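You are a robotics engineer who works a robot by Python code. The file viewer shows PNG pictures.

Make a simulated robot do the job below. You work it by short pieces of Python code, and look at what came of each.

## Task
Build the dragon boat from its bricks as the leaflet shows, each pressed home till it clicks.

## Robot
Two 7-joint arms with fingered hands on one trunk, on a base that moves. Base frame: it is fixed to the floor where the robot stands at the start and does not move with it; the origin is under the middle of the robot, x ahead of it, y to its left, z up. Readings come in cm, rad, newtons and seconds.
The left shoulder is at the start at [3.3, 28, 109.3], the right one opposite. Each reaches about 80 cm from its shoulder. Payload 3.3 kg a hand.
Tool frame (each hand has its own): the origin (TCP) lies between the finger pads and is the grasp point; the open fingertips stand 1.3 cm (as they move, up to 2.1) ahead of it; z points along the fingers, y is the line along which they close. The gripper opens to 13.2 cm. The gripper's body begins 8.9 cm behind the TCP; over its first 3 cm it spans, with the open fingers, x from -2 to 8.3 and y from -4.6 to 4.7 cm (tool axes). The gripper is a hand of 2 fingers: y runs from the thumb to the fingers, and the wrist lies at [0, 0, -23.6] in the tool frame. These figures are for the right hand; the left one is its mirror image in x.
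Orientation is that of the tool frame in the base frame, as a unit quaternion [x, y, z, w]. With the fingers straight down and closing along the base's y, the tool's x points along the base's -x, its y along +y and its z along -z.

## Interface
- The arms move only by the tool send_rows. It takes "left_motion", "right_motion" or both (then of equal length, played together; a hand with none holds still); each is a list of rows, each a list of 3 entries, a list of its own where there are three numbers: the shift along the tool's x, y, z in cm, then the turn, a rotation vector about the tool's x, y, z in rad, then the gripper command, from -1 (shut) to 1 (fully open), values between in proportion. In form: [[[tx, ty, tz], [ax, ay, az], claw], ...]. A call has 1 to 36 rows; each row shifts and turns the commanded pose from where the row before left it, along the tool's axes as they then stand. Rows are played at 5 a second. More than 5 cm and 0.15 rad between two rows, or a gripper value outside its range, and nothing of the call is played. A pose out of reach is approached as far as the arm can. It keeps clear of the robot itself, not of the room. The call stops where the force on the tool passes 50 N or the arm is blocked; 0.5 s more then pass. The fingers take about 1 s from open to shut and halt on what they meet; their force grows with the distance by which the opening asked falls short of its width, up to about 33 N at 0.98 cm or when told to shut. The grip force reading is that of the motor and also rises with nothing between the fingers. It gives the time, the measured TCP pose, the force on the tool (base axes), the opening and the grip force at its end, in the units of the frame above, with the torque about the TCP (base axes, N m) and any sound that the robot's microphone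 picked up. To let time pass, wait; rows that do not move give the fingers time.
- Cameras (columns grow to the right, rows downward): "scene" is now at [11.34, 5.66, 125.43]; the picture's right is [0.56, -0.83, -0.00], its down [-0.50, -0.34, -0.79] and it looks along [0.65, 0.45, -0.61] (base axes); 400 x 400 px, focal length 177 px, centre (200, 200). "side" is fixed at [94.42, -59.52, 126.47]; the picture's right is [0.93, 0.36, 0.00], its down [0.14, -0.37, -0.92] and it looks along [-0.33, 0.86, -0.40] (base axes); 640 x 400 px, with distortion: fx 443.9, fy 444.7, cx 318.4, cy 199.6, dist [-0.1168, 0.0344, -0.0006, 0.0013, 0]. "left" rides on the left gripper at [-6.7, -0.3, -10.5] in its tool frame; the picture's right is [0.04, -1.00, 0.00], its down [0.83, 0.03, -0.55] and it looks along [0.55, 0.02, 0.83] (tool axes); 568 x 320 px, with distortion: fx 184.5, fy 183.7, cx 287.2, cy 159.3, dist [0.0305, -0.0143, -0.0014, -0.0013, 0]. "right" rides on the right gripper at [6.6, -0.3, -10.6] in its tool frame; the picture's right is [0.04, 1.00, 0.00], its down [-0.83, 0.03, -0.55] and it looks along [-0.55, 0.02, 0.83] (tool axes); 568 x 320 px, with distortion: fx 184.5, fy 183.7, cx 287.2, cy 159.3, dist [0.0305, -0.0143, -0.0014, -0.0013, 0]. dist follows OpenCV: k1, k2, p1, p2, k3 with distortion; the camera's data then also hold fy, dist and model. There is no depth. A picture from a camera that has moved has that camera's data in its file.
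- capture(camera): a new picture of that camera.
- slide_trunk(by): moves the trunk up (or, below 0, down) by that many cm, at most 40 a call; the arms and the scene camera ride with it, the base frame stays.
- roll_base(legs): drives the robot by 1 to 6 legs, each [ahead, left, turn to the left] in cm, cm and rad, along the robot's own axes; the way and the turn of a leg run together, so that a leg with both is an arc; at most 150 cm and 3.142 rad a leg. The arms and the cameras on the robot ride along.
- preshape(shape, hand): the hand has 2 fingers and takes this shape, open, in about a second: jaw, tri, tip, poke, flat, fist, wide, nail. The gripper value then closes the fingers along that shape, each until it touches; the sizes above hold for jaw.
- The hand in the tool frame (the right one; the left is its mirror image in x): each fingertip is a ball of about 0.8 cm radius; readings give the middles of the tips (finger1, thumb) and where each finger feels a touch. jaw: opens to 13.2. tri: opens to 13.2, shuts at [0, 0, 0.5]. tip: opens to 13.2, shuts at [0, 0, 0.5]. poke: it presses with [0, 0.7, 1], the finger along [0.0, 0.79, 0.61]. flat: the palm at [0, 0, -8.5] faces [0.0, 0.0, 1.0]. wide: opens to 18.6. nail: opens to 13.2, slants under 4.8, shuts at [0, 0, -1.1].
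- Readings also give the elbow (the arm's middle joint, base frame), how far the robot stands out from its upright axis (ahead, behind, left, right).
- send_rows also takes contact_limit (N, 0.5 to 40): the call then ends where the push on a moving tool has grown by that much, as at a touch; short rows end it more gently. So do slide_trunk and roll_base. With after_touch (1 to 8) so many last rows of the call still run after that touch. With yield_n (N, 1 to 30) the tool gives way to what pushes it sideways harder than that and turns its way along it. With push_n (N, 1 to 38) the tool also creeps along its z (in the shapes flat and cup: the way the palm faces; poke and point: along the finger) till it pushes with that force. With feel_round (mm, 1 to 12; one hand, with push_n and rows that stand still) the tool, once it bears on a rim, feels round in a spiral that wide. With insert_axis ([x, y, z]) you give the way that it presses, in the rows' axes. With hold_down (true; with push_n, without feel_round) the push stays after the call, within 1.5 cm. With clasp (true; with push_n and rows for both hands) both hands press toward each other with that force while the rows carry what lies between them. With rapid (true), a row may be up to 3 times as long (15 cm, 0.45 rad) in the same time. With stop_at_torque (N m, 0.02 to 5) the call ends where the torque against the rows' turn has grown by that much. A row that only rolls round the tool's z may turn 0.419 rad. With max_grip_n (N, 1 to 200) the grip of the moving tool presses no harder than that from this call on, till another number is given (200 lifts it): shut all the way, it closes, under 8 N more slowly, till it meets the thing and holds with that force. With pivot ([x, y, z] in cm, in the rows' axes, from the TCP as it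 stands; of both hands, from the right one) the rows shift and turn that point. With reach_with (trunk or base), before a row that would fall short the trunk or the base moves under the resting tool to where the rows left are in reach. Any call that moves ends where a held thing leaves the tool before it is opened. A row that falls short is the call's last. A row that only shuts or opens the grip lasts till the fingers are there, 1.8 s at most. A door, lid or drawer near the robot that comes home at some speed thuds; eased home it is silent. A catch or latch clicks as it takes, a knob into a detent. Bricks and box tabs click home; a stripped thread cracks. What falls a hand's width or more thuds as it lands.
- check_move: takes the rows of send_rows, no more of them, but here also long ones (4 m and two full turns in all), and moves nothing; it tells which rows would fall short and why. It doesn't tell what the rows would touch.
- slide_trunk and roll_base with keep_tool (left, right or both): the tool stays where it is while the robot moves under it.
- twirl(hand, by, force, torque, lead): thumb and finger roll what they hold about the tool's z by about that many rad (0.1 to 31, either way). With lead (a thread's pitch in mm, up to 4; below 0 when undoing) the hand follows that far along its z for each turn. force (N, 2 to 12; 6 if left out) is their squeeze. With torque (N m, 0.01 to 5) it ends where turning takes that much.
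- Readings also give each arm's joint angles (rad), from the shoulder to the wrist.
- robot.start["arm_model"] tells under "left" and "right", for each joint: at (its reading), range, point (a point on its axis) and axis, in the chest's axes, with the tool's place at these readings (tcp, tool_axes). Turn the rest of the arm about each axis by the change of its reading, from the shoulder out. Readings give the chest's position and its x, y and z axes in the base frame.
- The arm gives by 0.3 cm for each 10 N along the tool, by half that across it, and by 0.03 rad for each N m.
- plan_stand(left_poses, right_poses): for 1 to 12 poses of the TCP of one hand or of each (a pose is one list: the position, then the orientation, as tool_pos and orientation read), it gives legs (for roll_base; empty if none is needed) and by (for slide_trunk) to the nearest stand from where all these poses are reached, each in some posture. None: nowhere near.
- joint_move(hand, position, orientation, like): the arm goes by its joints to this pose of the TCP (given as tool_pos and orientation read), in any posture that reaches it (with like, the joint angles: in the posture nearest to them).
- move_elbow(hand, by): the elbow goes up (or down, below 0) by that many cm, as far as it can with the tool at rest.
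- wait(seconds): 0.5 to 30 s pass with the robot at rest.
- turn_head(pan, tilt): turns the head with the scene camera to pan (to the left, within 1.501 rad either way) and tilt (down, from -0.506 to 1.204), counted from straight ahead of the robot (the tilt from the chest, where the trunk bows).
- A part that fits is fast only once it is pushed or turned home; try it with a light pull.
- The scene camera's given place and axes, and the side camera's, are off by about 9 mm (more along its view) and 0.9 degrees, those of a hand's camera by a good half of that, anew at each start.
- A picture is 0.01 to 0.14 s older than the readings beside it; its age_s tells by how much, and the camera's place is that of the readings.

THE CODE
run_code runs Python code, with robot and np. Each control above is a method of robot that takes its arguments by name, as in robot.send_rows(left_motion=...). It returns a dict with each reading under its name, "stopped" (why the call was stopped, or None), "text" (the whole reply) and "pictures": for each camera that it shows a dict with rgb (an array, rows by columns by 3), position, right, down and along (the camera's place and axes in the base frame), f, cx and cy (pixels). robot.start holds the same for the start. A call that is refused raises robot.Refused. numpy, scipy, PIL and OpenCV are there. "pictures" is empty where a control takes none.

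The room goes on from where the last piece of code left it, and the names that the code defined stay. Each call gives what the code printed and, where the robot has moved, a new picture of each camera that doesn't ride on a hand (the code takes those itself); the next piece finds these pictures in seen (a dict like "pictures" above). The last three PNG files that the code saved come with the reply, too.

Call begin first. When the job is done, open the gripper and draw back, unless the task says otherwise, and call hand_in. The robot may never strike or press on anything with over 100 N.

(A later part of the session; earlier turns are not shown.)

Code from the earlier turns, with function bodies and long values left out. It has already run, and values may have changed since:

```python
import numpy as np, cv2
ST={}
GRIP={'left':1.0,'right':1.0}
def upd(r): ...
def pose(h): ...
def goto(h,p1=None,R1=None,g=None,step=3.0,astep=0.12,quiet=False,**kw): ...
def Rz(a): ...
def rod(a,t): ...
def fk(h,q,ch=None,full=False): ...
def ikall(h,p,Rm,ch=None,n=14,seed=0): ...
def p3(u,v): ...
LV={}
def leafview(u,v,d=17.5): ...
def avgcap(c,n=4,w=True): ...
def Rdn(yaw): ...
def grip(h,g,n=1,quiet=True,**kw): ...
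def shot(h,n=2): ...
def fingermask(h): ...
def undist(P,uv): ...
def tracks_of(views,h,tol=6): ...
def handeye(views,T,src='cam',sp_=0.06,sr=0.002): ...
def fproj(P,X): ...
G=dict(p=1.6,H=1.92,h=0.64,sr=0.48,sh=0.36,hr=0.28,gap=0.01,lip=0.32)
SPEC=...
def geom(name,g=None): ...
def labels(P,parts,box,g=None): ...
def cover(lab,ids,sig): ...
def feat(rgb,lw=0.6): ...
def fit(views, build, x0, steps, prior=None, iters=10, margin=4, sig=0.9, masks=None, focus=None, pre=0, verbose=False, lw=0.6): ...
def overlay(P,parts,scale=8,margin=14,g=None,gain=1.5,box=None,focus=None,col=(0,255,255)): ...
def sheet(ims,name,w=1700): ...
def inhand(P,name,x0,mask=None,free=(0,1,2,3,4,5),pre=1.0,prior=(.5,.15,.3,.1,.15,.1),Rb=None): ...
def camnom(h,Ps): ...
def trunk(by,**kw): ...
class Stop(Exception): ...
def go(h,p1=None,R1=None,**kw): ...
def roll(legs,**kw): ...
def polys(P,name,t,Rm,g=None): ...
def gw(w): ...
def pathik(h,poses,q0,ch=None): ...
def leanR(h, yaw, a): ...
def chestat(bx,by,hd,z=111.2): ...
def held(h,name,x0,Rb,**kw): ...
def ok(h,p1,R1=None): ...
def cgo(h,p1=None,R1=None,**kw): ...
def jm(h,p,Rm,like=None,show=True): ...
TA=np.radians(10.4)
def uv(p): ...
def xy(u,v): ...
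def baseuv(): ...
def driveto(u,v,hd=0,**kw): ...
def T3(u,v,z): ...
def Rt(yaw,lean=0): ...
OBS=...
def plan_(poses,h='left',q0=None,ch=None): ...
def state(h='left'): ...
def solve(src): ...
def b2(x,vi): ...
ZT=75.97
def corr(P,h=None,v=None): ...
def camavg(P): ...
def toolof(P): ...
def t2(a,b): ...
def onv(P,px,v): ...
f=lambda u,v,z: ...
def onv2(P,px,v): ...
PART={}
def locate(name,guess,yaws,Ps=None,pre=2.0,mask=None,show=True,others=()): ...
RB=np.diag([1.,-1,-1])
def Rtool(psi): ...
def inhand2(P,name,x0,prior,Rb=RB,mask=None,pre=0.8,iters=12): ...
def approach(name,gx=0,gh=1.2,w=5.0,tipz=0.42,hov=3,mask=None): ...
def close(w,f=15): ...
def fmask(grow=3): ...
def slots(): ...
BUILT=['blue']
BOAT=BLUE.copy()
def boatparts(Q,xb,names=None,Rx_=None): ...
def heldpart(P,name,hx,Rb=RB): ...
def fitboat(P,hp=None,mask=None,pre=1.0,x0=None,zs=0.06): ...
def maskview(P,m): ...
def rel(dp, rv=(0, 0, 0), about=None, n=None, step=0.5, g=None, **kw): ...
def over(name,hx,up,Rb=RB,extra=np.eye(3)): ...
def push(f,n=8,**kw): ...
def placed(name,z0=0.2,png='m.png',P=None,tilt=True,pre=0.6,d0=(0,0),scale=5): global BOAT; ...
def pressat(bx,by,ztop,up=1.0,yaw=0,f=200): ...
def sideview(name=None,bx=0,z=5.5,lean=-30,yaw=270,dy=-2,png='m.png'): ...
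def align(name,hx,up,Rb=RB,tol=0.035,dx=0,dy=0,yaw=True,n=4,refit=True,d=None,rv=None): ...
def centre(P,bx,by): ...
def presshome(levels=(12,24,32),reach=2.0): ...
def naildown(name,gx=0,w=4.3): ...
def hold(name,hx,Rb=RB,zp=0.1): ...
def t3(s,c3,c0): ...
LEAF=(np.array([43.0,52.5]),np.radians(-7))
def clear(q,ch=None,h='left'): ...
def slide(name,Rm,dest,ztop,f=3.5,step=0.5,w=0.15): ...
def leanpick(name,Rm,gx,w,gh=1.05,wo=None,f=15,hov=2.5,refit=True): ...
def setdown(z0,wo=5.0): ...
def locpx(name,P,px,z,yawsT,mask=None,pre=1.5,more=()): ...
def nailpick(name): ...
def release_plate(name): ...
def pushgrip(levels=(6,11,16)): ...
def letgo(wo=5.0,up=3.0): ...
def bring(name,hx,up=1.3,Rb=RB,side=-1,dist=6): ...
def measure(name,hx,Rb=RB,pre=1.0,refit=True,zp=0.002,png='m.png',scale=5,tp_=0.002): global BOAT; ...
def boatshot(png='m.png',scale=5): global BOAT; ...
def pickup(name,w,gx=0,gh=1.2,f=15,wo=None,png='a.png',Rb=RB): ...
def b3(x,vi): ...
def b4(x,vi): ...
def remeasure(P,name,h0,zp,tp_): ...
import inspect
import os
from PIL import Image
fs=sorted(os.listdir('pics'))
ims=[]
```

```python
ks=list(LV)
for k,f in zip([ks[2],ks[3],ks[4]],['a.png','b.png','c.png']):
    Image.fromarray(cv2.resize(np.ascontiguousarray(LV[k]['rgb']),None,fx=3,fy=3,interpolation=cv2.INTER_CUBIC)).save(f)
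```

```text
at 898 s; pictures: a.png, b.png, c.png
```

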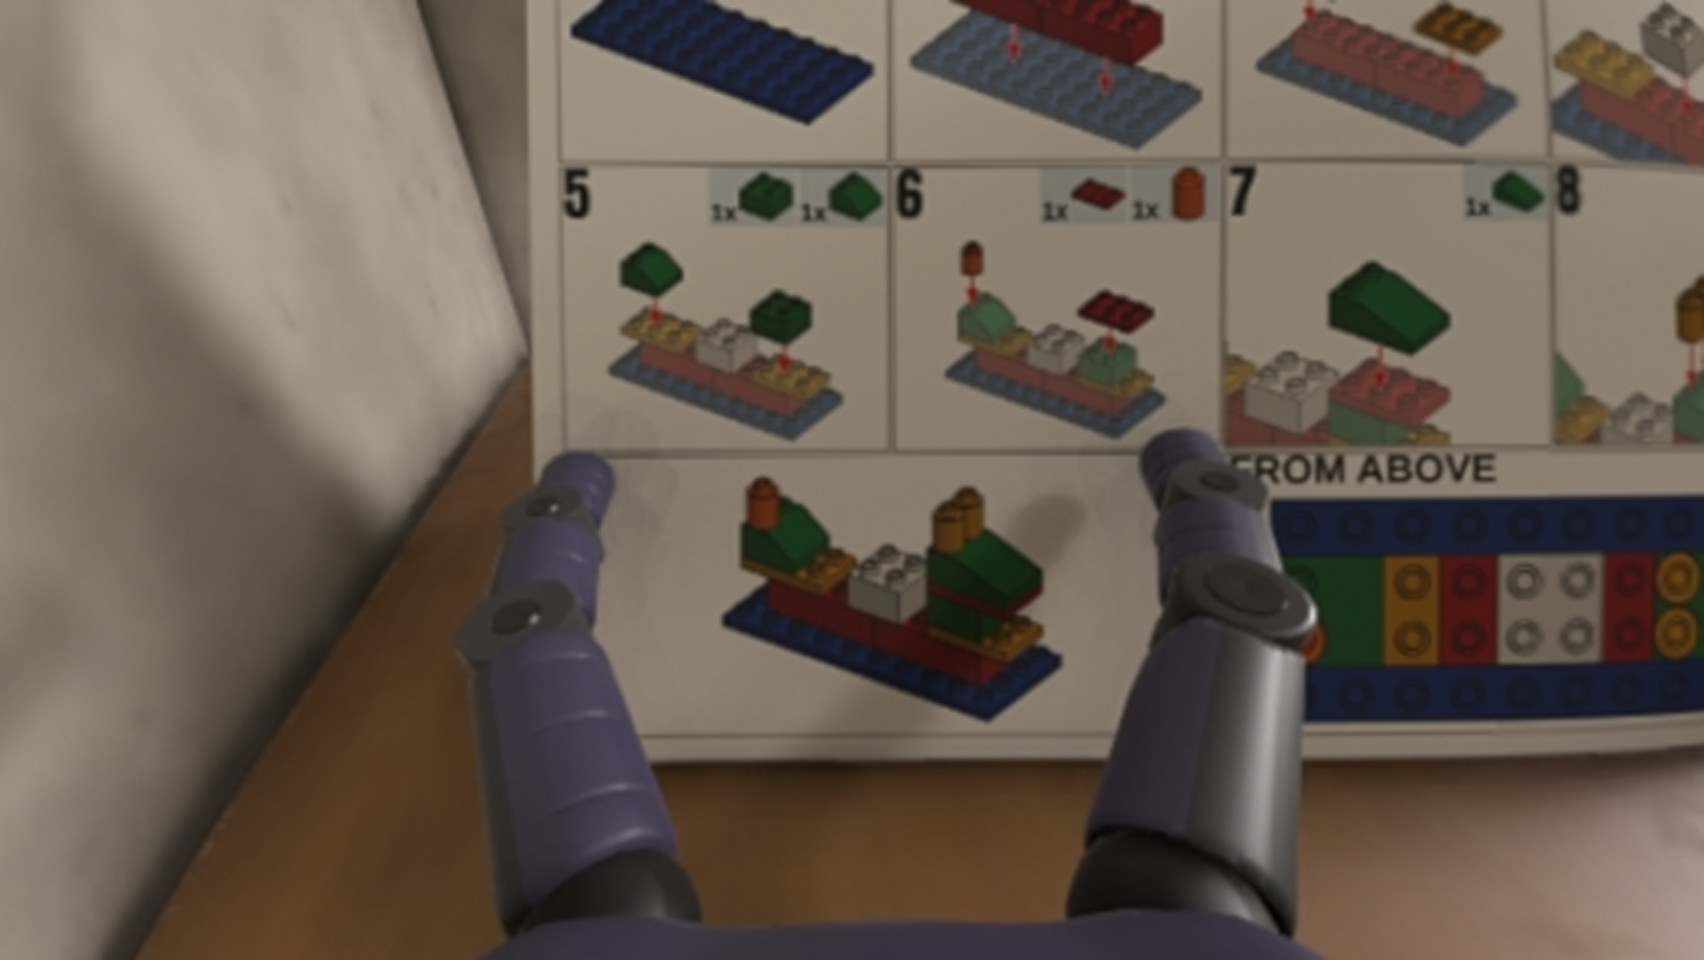

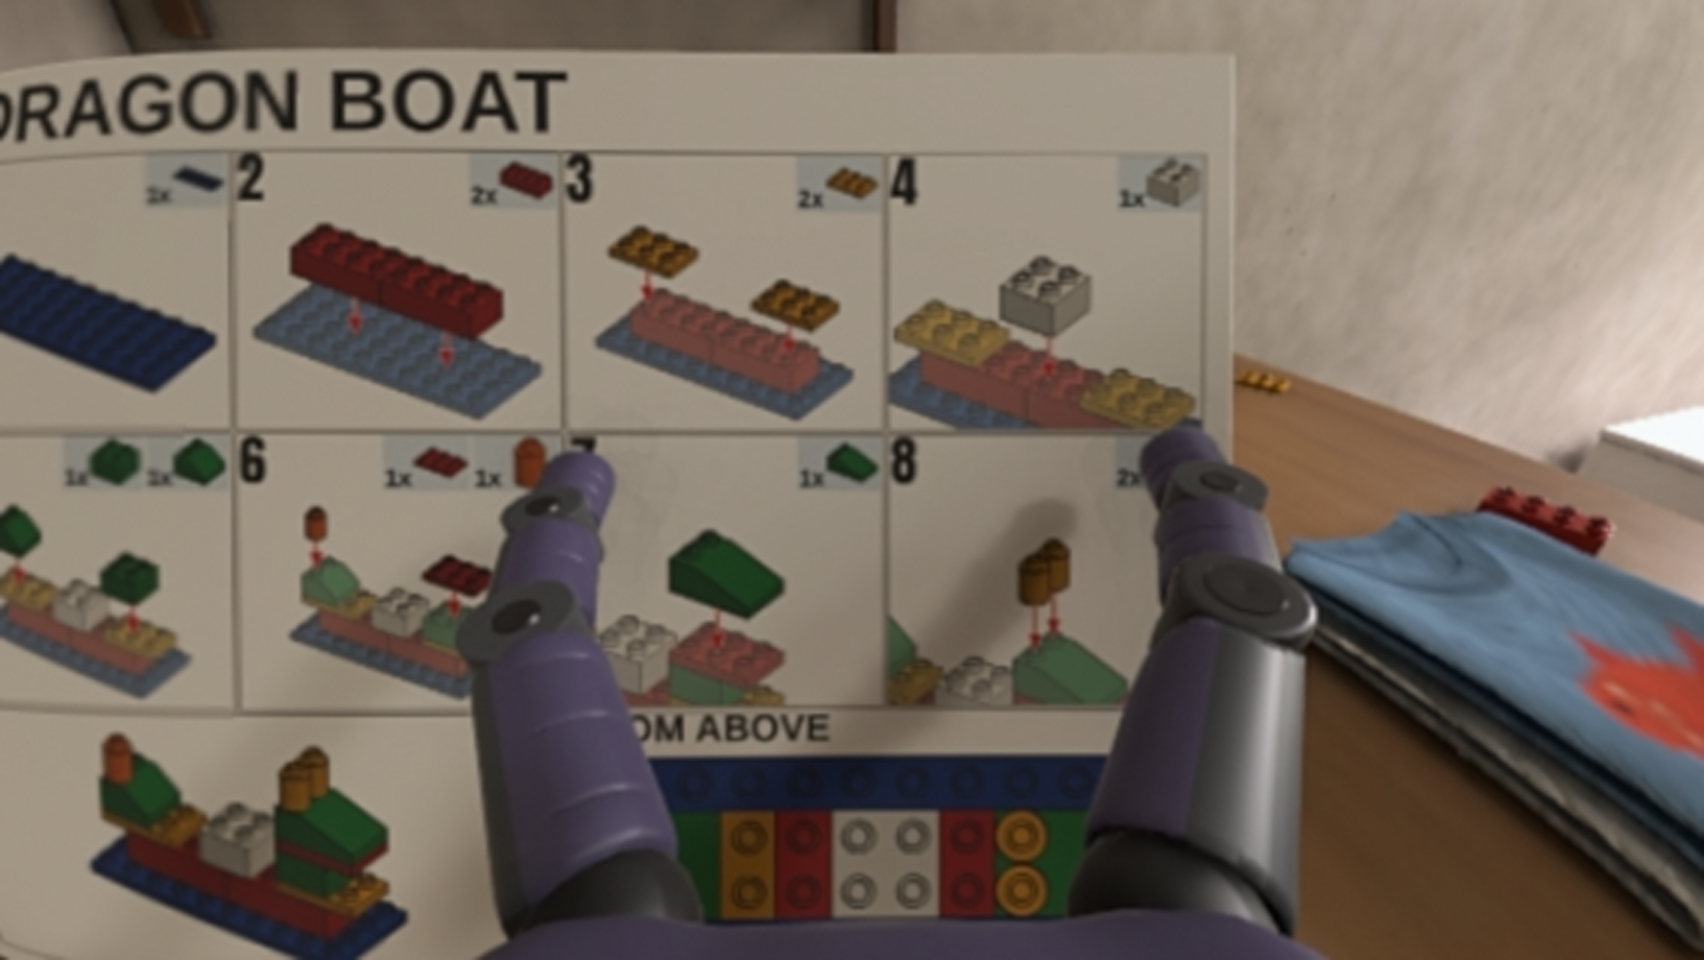

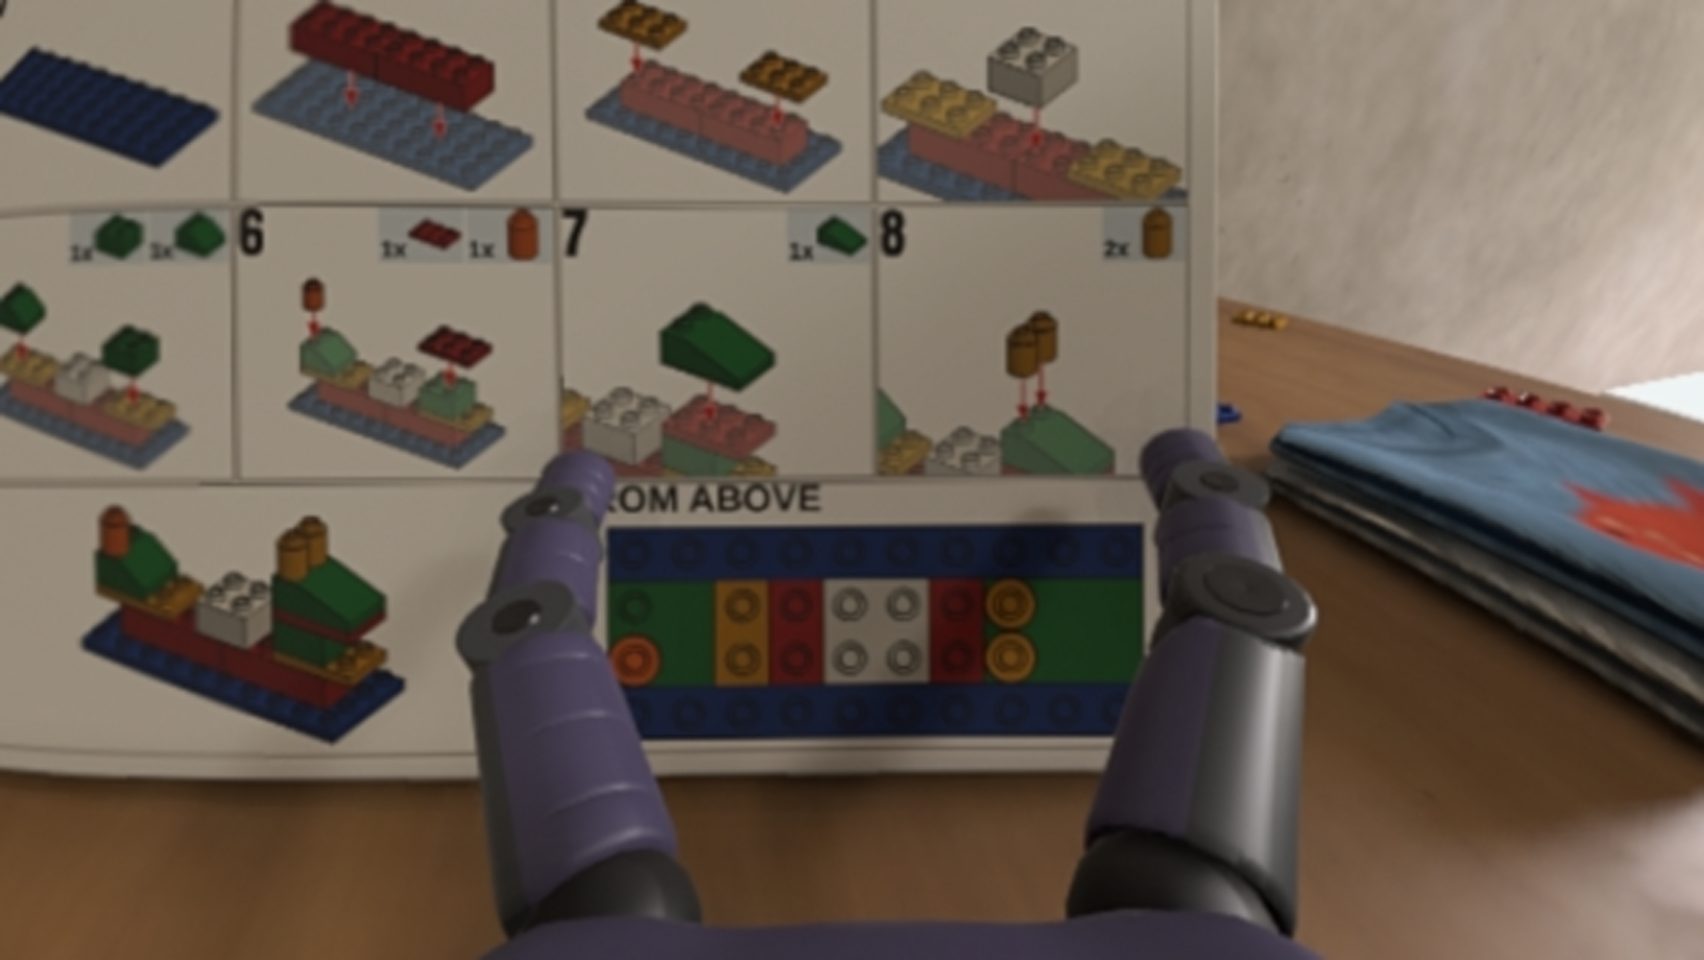

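```python
cgo('left',T3(40,30,ZT+14),Rt(240,-10),g=gw(5),step=2)
cgo('left',T3(42,22,ZT+14),Rt(180),step=2)
driveto(22,-38); state()
x=PART['rp']; Rm=Rtool(x[2])
h=np.array([0,0,0.1,0,0,0])
plan_([(np.r_[x[:2],ZT+8],Rm),(np.r_[x[:2],ZT+1],Rm),(np.r_[x[:2],ZT+8],Rm),over('rp',h,1.3),over('rp',h,0)])
```

```text
roll [69.89, -39.39, 0.181] None []
base uv (array([ 22.218, -37.985]), np.float64(-0.029463908132100237)) stands out [29.1, 30.2, 66.2, 77.4]
uv [47.06 21.15] 89.86 q [0.112, 2.224, -0.396, 1.77, -1.096, 0.576, 0.195] clear (17.5, 'shelf') w 5.02
[54.3 13.2] 84.0 e 0.01 m 0.36 [-0.37  2.2   0.03  1.84 -0.95  0.43 -0.42] (12.0, 'wall')
[54.3 13.2] 77.0 e 0.0 m 0.44 [-0.61  2.13  0.11  1.81 -0.85  0.27 -0.41] (12.0, 'wall')
[54.3 13.2] 84.0 e 0.01 m 0.38 [-0.37  2.19  0.05  1.84 -0.98  0.42 -0.43] (12.0, 'wall')
[46.5 35.2] 82.5 e 0.0 m 0.51 [-0.54  2.06 -0.35  1.   -0.81  0.85 -0.17] (8.8, 'shelf')
[46.5 35.2] 81.2 e 0.0 m 0.51 [-0.57  2.05 -0.38  1.02 -0.72  0.84 -0.1 ] (9.8, 'shelf')
at 904 s; pictures: scene, side
```

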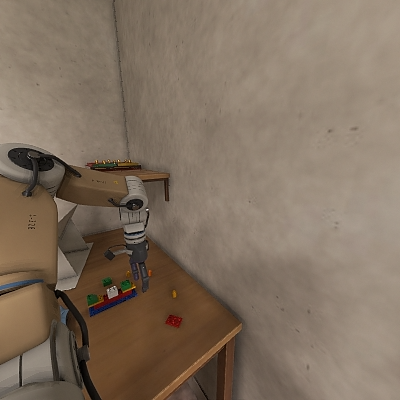

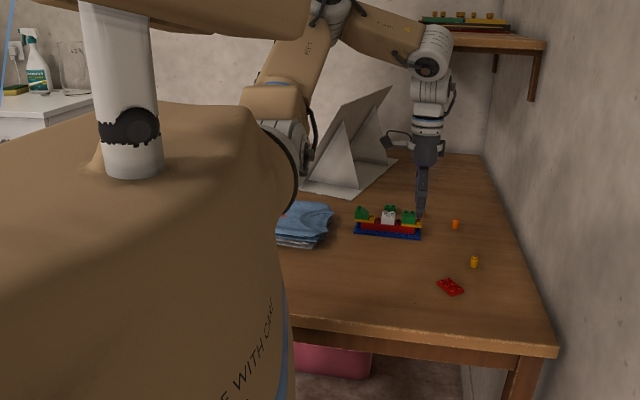

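```python
upd(robot.preshape(shape='nail',hand='left')); GRIP['left']=1
x=PART['rp']; Rm=Rtool(x[2])
cgo('left',np.r_[x[:2],ZT+8],Rm,g=gw(7),step=2)
cgo('left',np.r_[x[:2],ZT+4.5],Rm,g=gw(7),step=1.5)
P=shot('left'); locate('rp',x,[x[2]],Ps=[P],pre=2.0); Image.fromarray(cv2.resize(np.ascontiguousarray(P['rgb']),None,fx=2,fy=2)).save('l.png'); state()
```

```text
rp [92.196 16.704 -0.785] uv [54.283 13.161] yawT -55.4 res 3.1
uv [54.23 13.26] 80.6 q [-0.44, 2.234, -0.058, 1.864, -0.778, 0.368, -0.365] clear (12.5, 'wall') w 7.02
at 909 s; pictures: scene, side, loc.png, l.png
```

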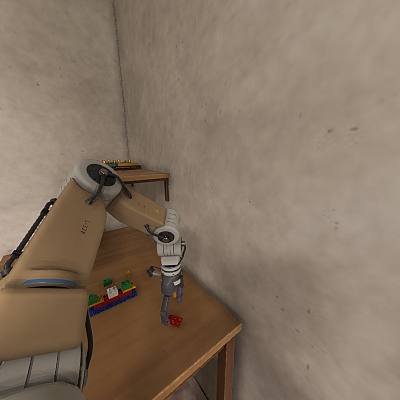

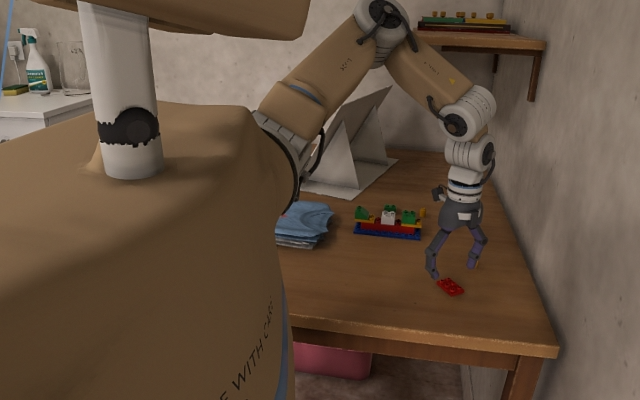

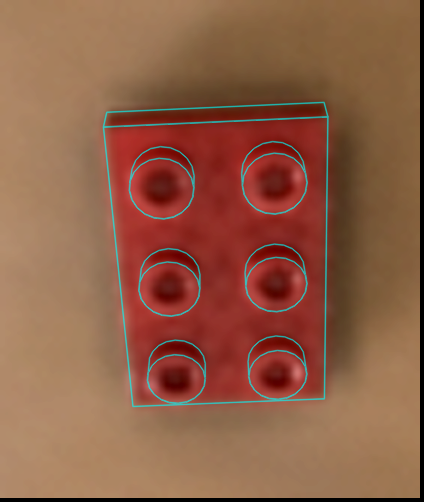

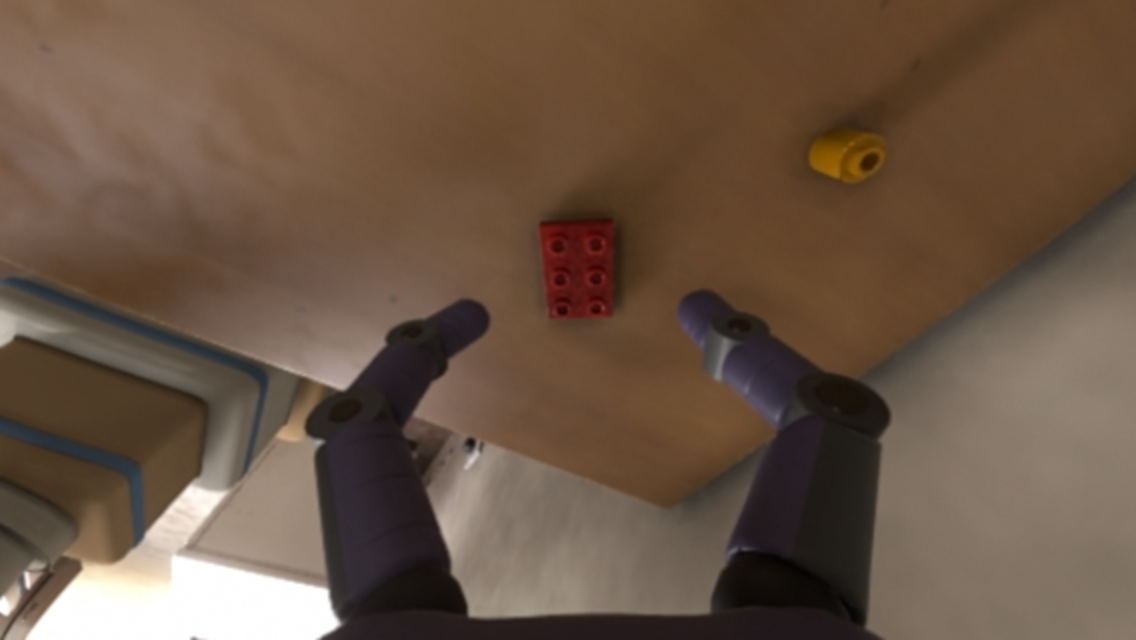

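```python
locate('yc1',xy(60.5,23.5),[0],Ps=[P],pre=2.5)
hx=nailpick('rp'); state()
```

```text
yc1 [96.214 27.959  0.564] uv [60.267 23.505] yawT 21.9 res 5.3
rp [92.212 16.699 -0.787] uv [54.298 13.153] yawT -55.5 res 3.9
trim [-0.144 -0.061  0.   ] [[-0.01, 2.93, -1.15], [-0.01, -3.03, -1.23]] 4.19
t=917.6 stopped=stopped in row 23 (left hand): the force on the tool changed by as much as was asked; the commanded pose now lies on the row's line, as far along as the tool got
  left p=[92.23, 16.73, 75.67] q=[0.924, -0.383, 0.0, 0.003] F=[0.5, -0.4, 1.5] T=[-0.03, 0.01, 0.02] w=4.23 gf=0.1
  | left_touch: [[-0.22, 2.49, -0.21], -]
  | left joints allow a turn about the tool's z of: [2.793, -3.491]
  | stopped in row 23 (left hand): the force on the tool changed by as much as was asked; the commanded pose now lies on the row's line, as far along as the tool got
[[-0.01, 2.93, -1.15], [-0.01, -3.03, -1.23]] [[-0.22, 2.49, -0.21], None]
t=921.0 stopped=None
  left p=[92.27, 16.69, 75.62] q=[0.924, -0.383, 0.0, 0.002] F=[0.4, 1.3, 1.8] T=[0.0, 0.0, 0.02] w=2.7 gf=4.6
  | left_mean force: [-0.22, -0.13, 3.4]
  | left_touch: [[0.0, 1.32, -0.91], [0.03, -1.84, -0.95]]
  | right_mean force: [-0.22, 0.06, 0.0]
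  | left joints allow a turn about the tool's z of: [2.793, -3.491]
t=921.7 stopped=None
  left p=[92.02, 16.62, 77.08] q=[0.924, -0.383, 0.001, 0.003] F=[-0.3, 0.5, -1.2] T=[0.01, 0.01, 0.0] w=2.47 gf=4.8
  | left_touch: [[-0.03, 1.37, -0.43], [-0.14, -1.76, -0.36]]
  | left joints allow a turn about the tool's z of: [2.793, -3.491]
[ 0.107 -0.125  0.27   0.041  0.018 -0.007] 2.46 [[0.01, 1.43, -0.4], [-0.11, -1.68, -0.38]]
uv [54.12 13.13] 77.05 q [-0.569, 2.204, -0.021, 1.84, -0.726, 0.307, -0.353] clear (12.4, 'wall') w 2.46
at 922 s; pictures: scene, side, loc.png, a.png
```

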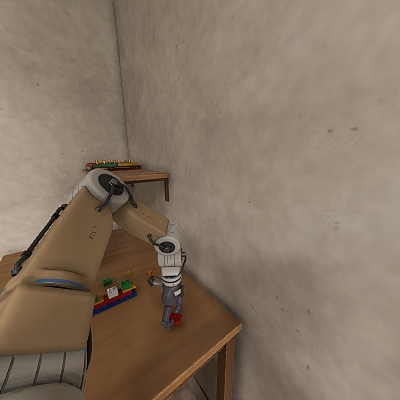

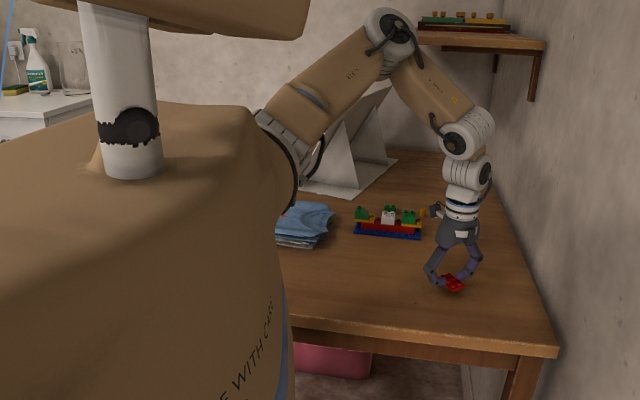

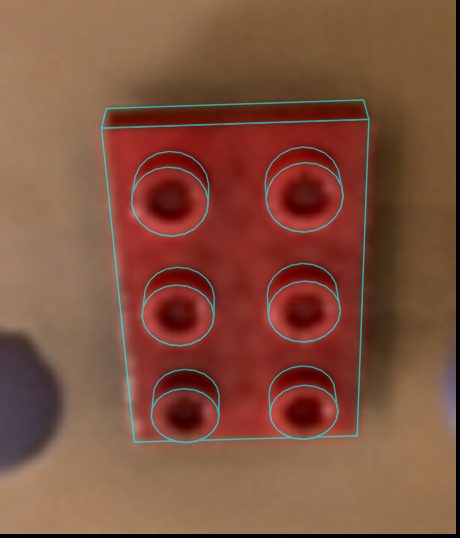

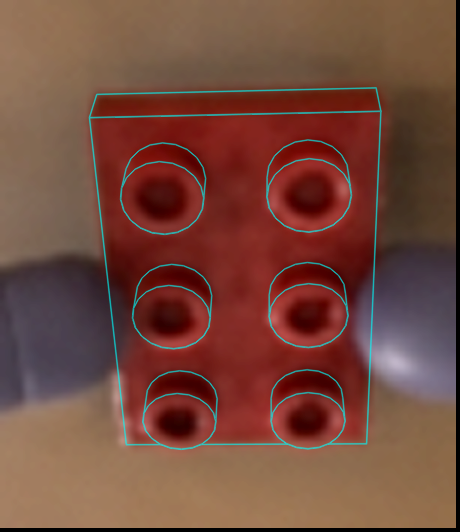

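```python
for k in range(2):
    r=upd(robot.wait(seconds=1.0)); Pl=shot('left'); h1,im1=inhand2(Pl,'rp',hx,[.3,.3,.2,.1,.1,.1],mask=fmask(0)); print(h1,ST['left_width'],ST['left_touch'],ST['left_fingertips'],ST['left_grip_force'])
sheet([im1],'a.png'); hx=h1
```

```text
[ 0.111 -0.124  0.273  0.041  0.018 -0.007] 2.46 [[-0.04, 1.44, -0.4], [-0.09, -1.71, -0.46]] [[0.06, 1.89, -1.06], [0.02, -2.29, -1.07]] 4.6
[ 0.111 -0.123  0.275  0.04   0.018 -0.007] 2.46 [[-0.06, 1.33, -0.43], [-0.11, -1.76, -0.39]] [[0.06, 1.89, -1.06], [0.02, -2.29, -1.07]] 4.8
at 925 s; pictures: scene, side, a.png
```

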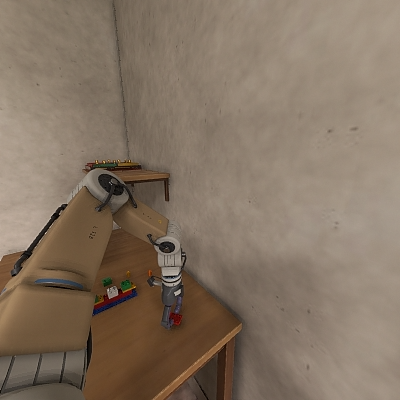

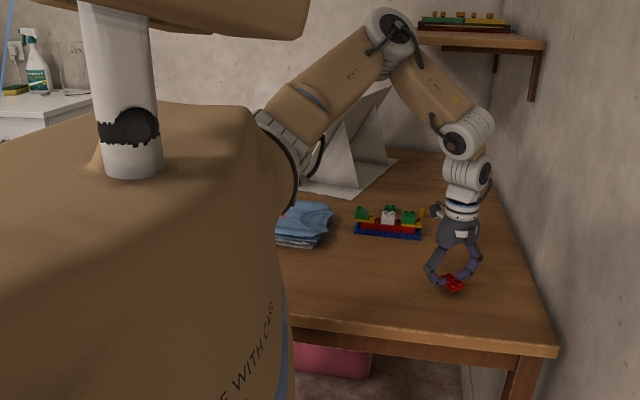

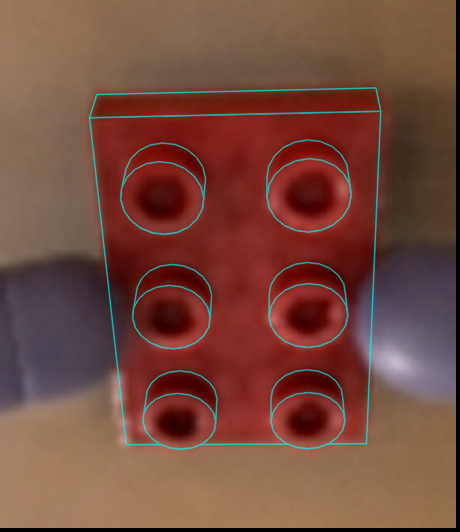

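```python
hx=np.array([0.11,-0.123,0.22,0.01,0.01,-0.007])
bring('rp',hx)
d,rv,hx,P=measure('rp',hx,pre=1.0,zp=0.05,tp_=0.03); print(ST['left_width'],ST['left_touch'])
```

```text
uv [46.45 35.11] 82.81 q [-0.478, 2.049, -0.367, 1.026, -0.86, 0.817, -0.206] clear (8.7, 'shelf') w 2.43
rp offset from slot [-0.004  0.101  1.488] rot [ 0.013  0.    -0.003] | boat [75.062 36.01  76.034  0.157] | in hand [-0.01  -0.114  0.153  0.012 -0.006 -0.001] [5.0]
2.43 [[0.02, 1.35, -0.48], [0.01, -1.72, -0.44]]
at 935 s; pictures: scene, side, m.png
```

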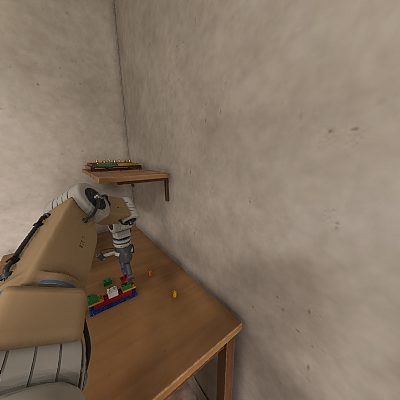

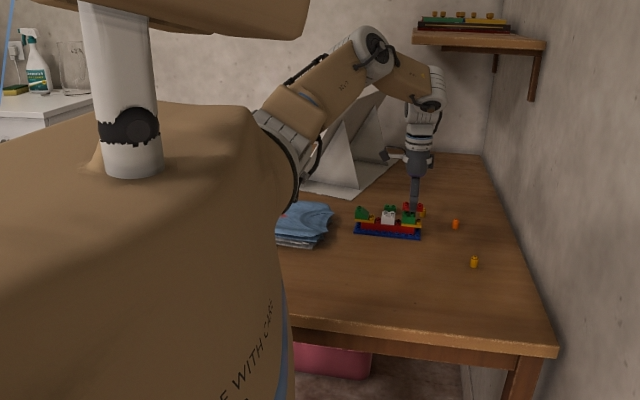

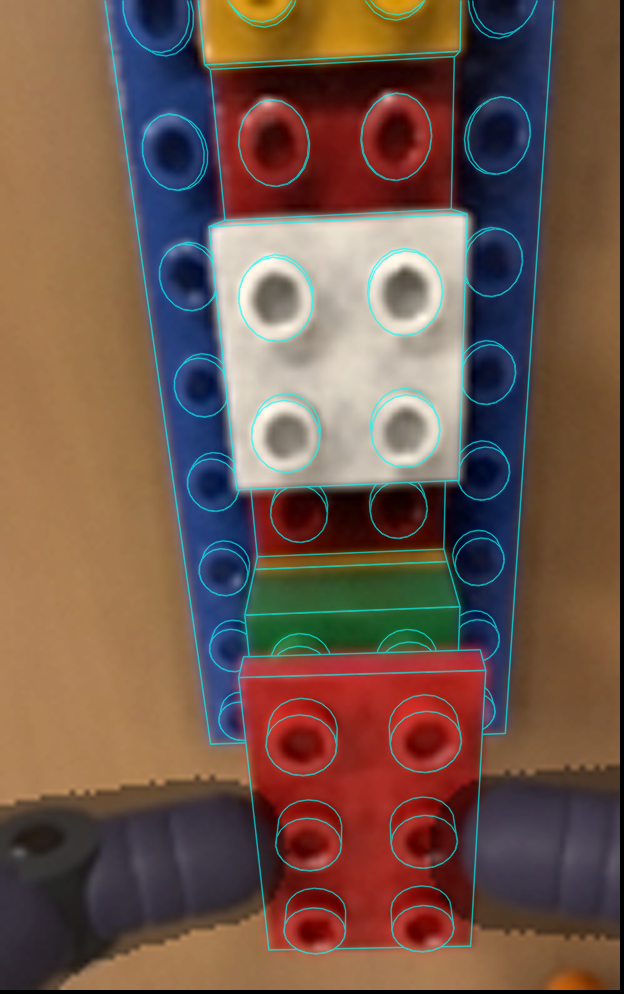

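```python
hx=align('rp',hx,0.65,d=d,rv=rv)
z0=pose('left')[0][2]
r=rel([0,0,-0.8],step=0.05,contact_limit=2); print('went down',z0-pose('left')[0][2])
d,rv,hx2,P=measure('rp',hx,pre=0.5,zp=0.05,tp_=0.03)
```

```text
rp offset from slot [ 0.02  -0.055  0.653] rot [ 0.013 -0.001 -0.003] | boat [74.991 36.005 76.041  0.158] | in hand [-0.006 -0.115  0.153  0.012 -0.006 -0.001] [4.9]
rp offset from slot [-0.07   0.018  0.615] rot [0.011 0.003 0.006] | boat [74.914 35.98  76.146  0.159] | in hand [ 0.    -0.115  0.153  0.012 -0.007 -0.002] [4.8]
rp offset from slot [-0.018 -0.057  0.715] rot [ 0.013  0.003 -0.008] | boat [74.985 36.035 76.061  0.159] | in hand [-0.009 -0.089  0.152  0.013 -0.007  0.004] [4.5]
t=942.1 stopped=stopped in row 10 (left hand): the force on the tool changed by as much as was asked; the commanded pose now lies on the row's line, as far along as the tool got
  left p=[80.47, 36.77, 81.5] q=[0.997, 0.081, 0.001, -0.001] F=[-0.7, 0.8, 0.3] T=[0.02, -0.01, 0.02] w=2.45 gf=4.8
  | left_touch: [[-0.06, 1.44, -0.43], [-0.11, -1.69, -0.33]]
  | left joints allow a turn about the tool's z of: [4.363, -3.665]
  | stopped in row 10 (left hand): the force on the tool changed by as much as was asked; the commanded pose now lies on the row's line, as far along as the tool got
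went down 0.4000000000000057
rp offset from slot [ 0.054 -0.009  0.267] rot [ 0.02   0.027 -0.003] | boat [74.806 35.893 76.063  0.162] | in hand [-0.025 -0.081  0.16   0.022 -0.028  0.003] [4.8]
at 943 s; pictures: scene, side, m.png
```

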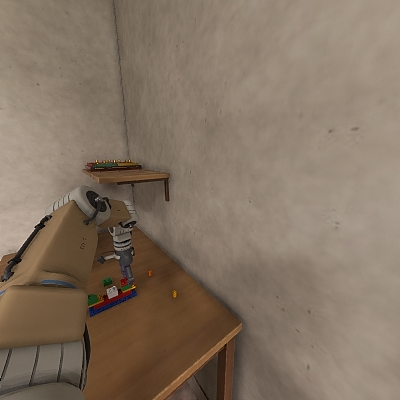

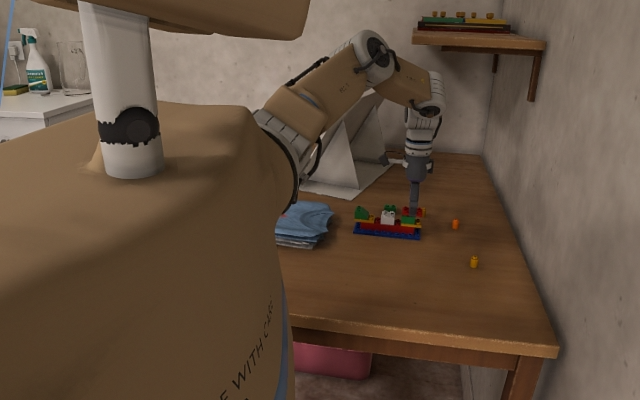

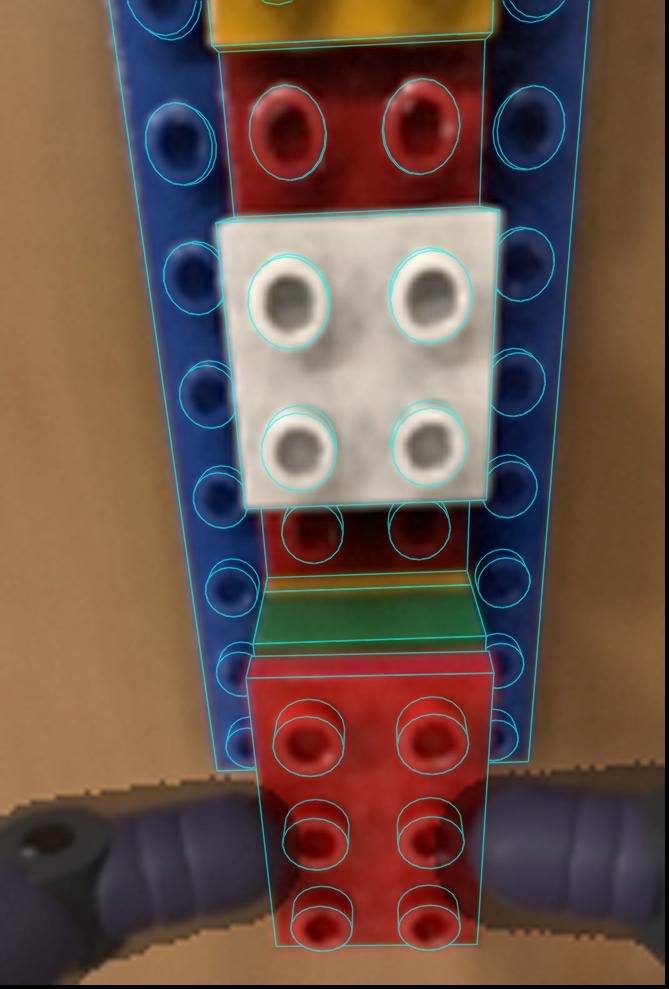

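```python
release_plate('rp'); state()
```

```text
t=944.0 stopped=None
  left p=[80.49, 36.76, 81.46] q=[0.997, 0.081, 0.001, -0.001] F=[-0.5, 0.3, 2.9] T=[-0.02, 0.04, -0.01] w=2.43 gf=5.2
  | left_mean force: [-0.71, 0.47, 2.39]
  | left_touch: [[0.08, 1.33, -0.47], [-0.15, -1.72, -0.45]]
  | right_mean force: [-0.21, -0.08, -0.14]
  | left joints allow a turn about the tool's z of: [4.363, -3.665]
  dz -0.04 [[0.06, 1.89, -1.06], [0.04, -2.2, -1.19]]
rp lies at [ 0.053 -0.004  0.255  0.023  0.027  0.003] | boat [74.952 35.997 76.072  0.16 ] [3.7]
uv [46.39 35.15] 86.45 q [-0.424, 2.117, -0.422, 1.007, -0.911, 0.899, -0.232] clear (6.0, 'shelf') w 13.11
at 950 s; pictures: scene, side, a.png
```

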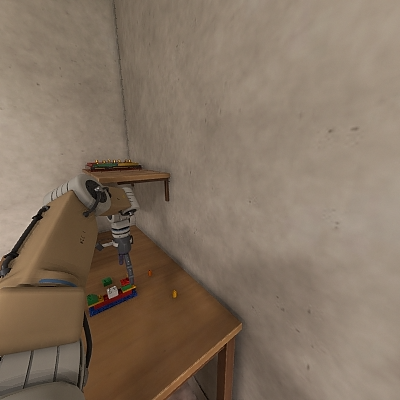

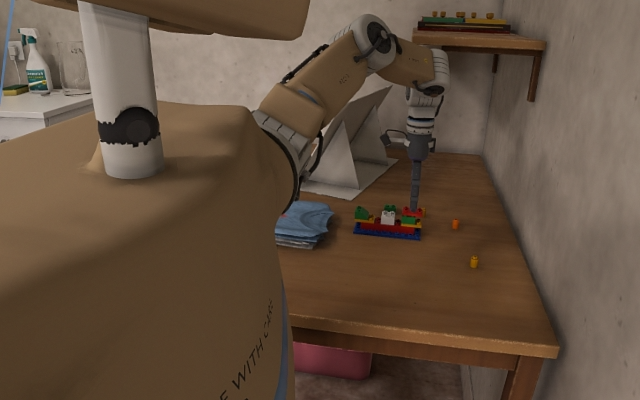

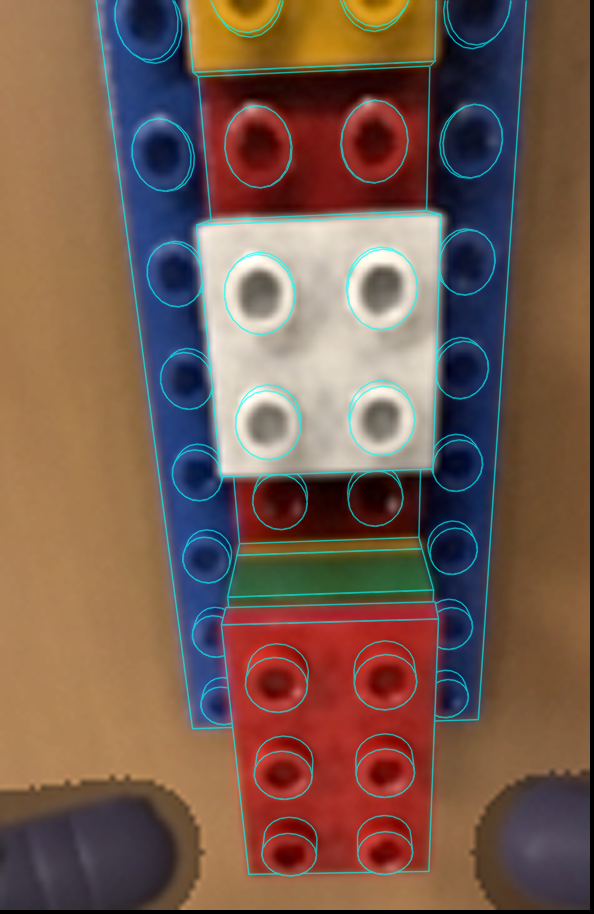

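```python
h_,H_=G['h'],G['H']
P,m=pressat(4.8,0,3*h_+2*H_+0.9)
x,P=placed('rp',0.25,P=P,png='a.png'); centre(P,4.8,0); state()
c=presshome((8,15,24))
```

```text
rp lies at [ 0.023  0.039  0.429  0.042 -0.001  0.012] | boat [74.929 35.911 75.955  0.159] [3.4]
tips in boat [ 4.796 -0.085  9.004]
uv [45.69 35.18] 84.91 q [-0.394, 2.08, -0.429, 1.037, -0.906, 0.845, -0.236] clear (7.0, 'shelf') w 0.03
t=958.8 stopped=stopped in row 14 (left hand): the force on the tool changed by as much as was asked; the commanded pose now lies on the row's line, as far along as the tool got
  left p=[79.78, 36.73, 83.86] q=[0.997, 0.081, 0.001, -0.001] F=[-0.7, -0.9, 1.1] T=[0.0, 0.02, -0.02] w=0.03 gf=33.5
  | left joints allow a turn about the tool's z of: [4.538, -3.665]
  | stopped in row 14 (left hand): the force on the tool changed by as much as was asked; the commanded pose now lies on the row's line, as far along as the tool got
t=960.5 stopped=None
  left p=[79.8, 36.73, 83.81] q=[0.997, 0.082, 0.0, -0.003] F=[-2.1, 1.1, 7.3] T=[0.05, 0.03, 0.02] w=0.03 gf=33.2
  | left_mean force: [-1.65, 0.93, 6.39]
  | right_mean force: [0.0, 0.07, 0.09]
  | left joints allow a turn about the tool's z of: [4.538, -3.665]
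  dz -0.05 [[-0.05, 0.44, 0.52], [-0.07, -0.41, 0.36]]
t=962.3 stopped=None
  left p=[79.78, 36.78, 83.31] q=[0.997, 0.082, 0.0, -0.005] F=[-3.5, 2.5, 16.1] T=[0.09, 0.06, 0.01] w=0.03 gf=33.1
  | left_mean force: [-2.78, 1.3, 11.98]
  | right_mean force: [0.02, -0.06, -0.14]
  | left joints allow a turn about the tool's z of: [4.538, -3.665]
  | heard: click
  dz -0.5 [[-0.05, 0.44, 0.52], [-0.07, -0.41, 0.36]]
CLICK
at 962 s; pictures: scene, side, a.png
```

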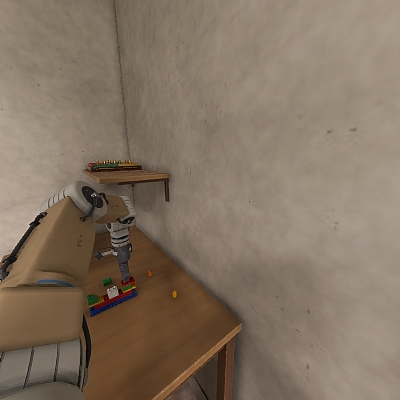

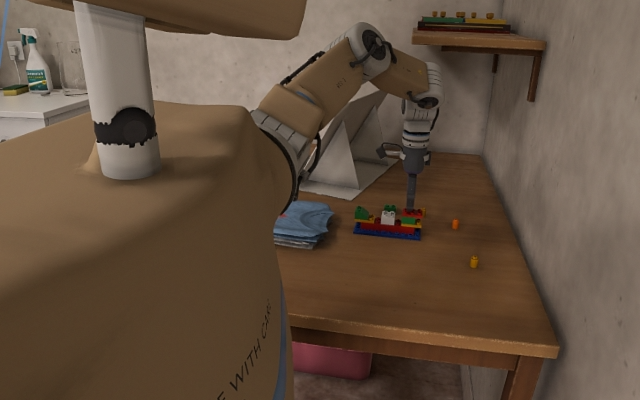

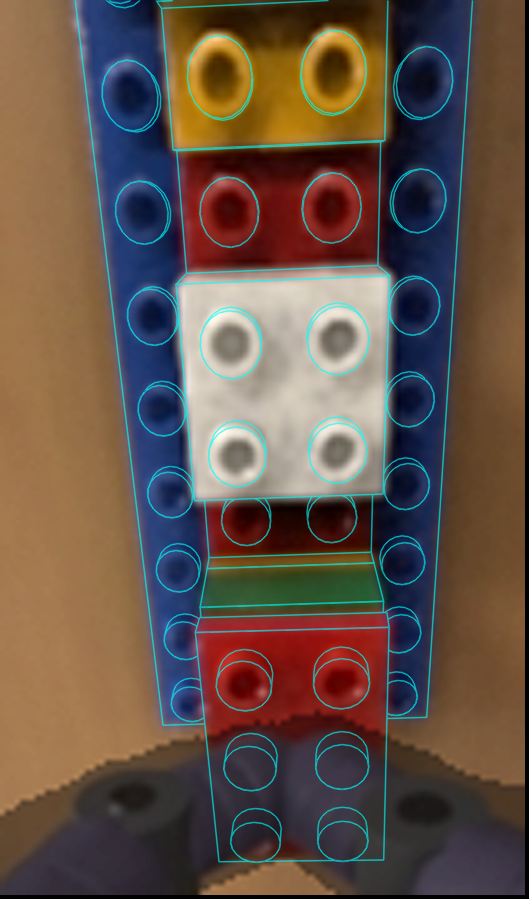

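```python
rel([0,0,0.8],step=0.2); rel([0,0,1.8],step=0.6); BUILT.append('rp')
cgo('left',pose('left')[0]+Rz(BOAT[3])@[0,-3,0],None,step=1)
sideview(None,bx=3,z=8.5,lean=-35,dy=-0.5); boatshot(); state()
```

```text
boat [75.009 36.005 75.995  0.162] [4.2]
uv [43.97 34.6 ] 84.48 q [0.361, 1.932, -0.634, 1.852, -1.26, -0.36, 1.71] clear (11.9, 'shirt') w 13.09
at 969 s; pictures: scene, side, m.png
```

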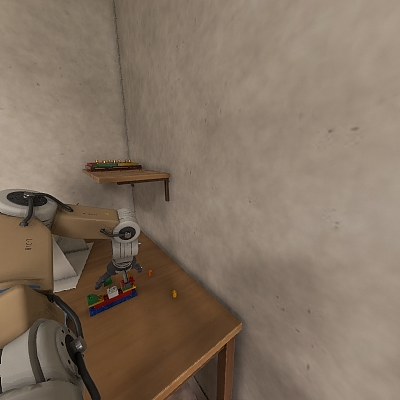

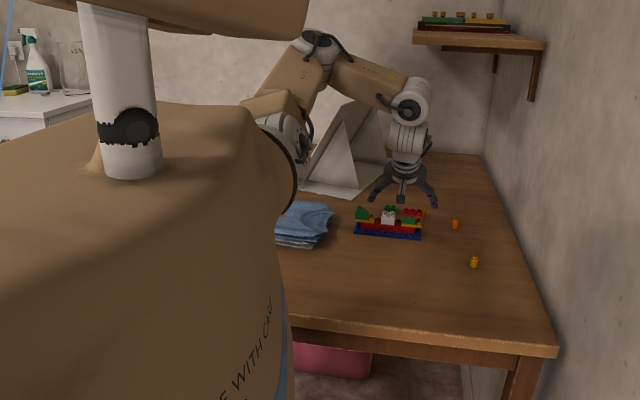

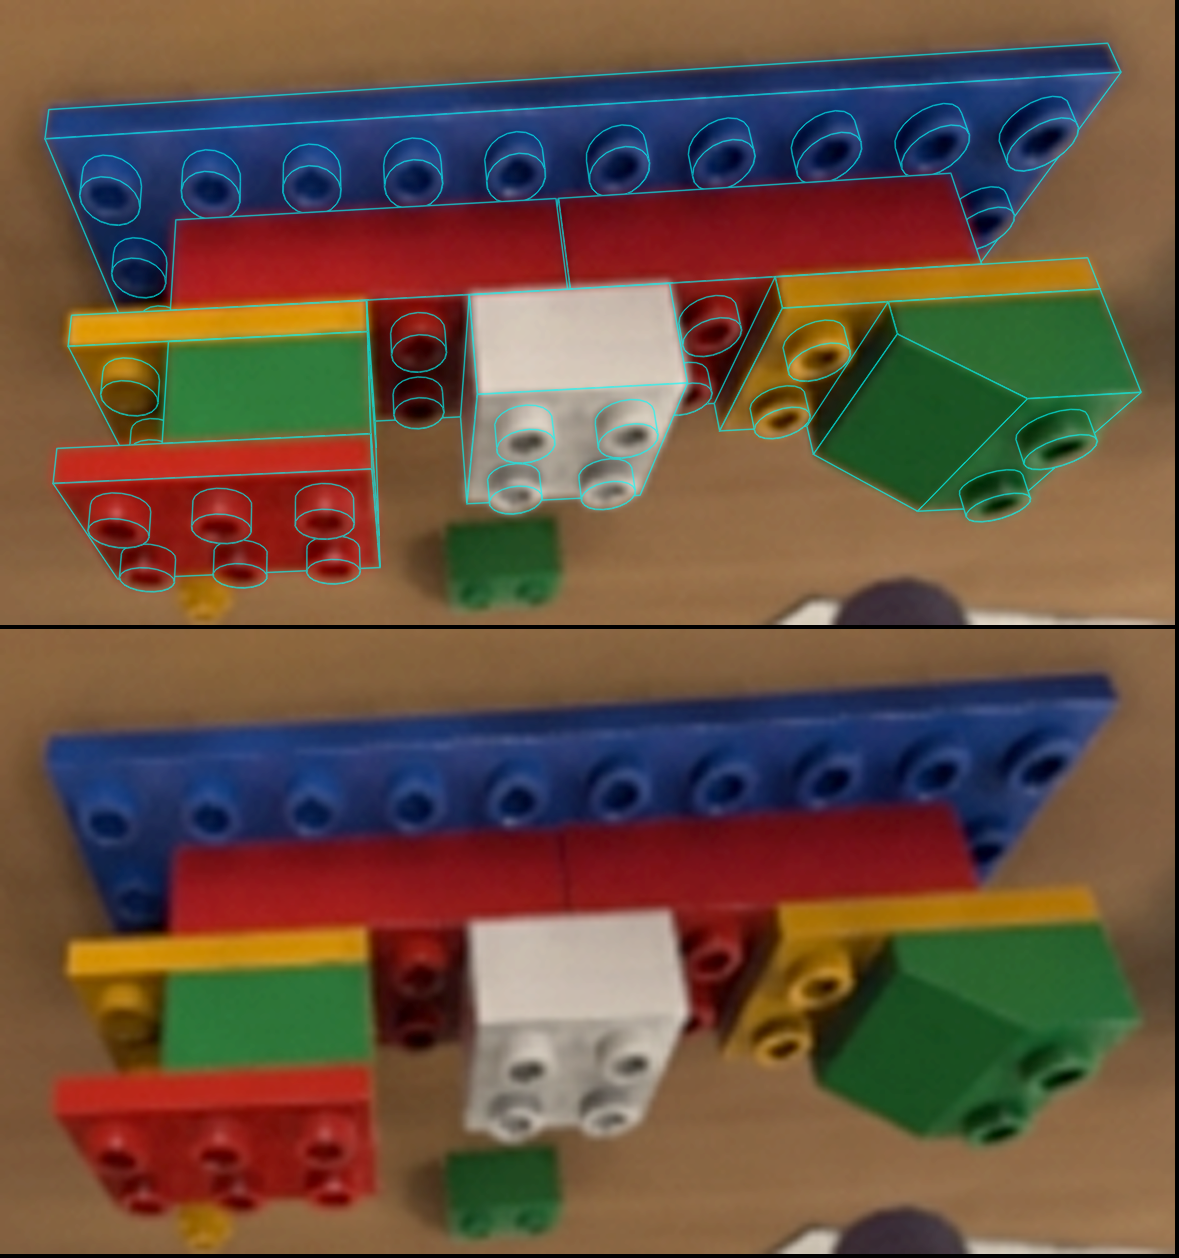

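```python
cgo('left',T3(36,24,ZT+13),Rt(250,-10),g=gw(4),step=2); state()
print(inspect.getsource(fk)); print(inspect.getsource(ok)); print(OBS); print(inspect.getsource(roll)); print(ST['chest position'],ST['chest axes'],ST['trunk travel left (down, up)'])
```

```text
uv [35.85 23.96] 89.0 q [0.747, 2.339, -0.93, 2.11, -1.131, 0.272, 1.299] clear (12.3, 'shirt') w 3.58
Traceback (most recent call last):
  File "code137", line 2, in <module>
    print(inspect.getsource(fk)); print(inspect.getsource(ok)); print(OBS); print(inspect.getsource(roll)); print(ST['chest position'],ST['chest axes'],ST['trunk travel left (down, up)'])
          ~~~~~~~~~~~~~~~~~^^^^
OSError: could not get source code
at 972 s; pictures: scene, side
```

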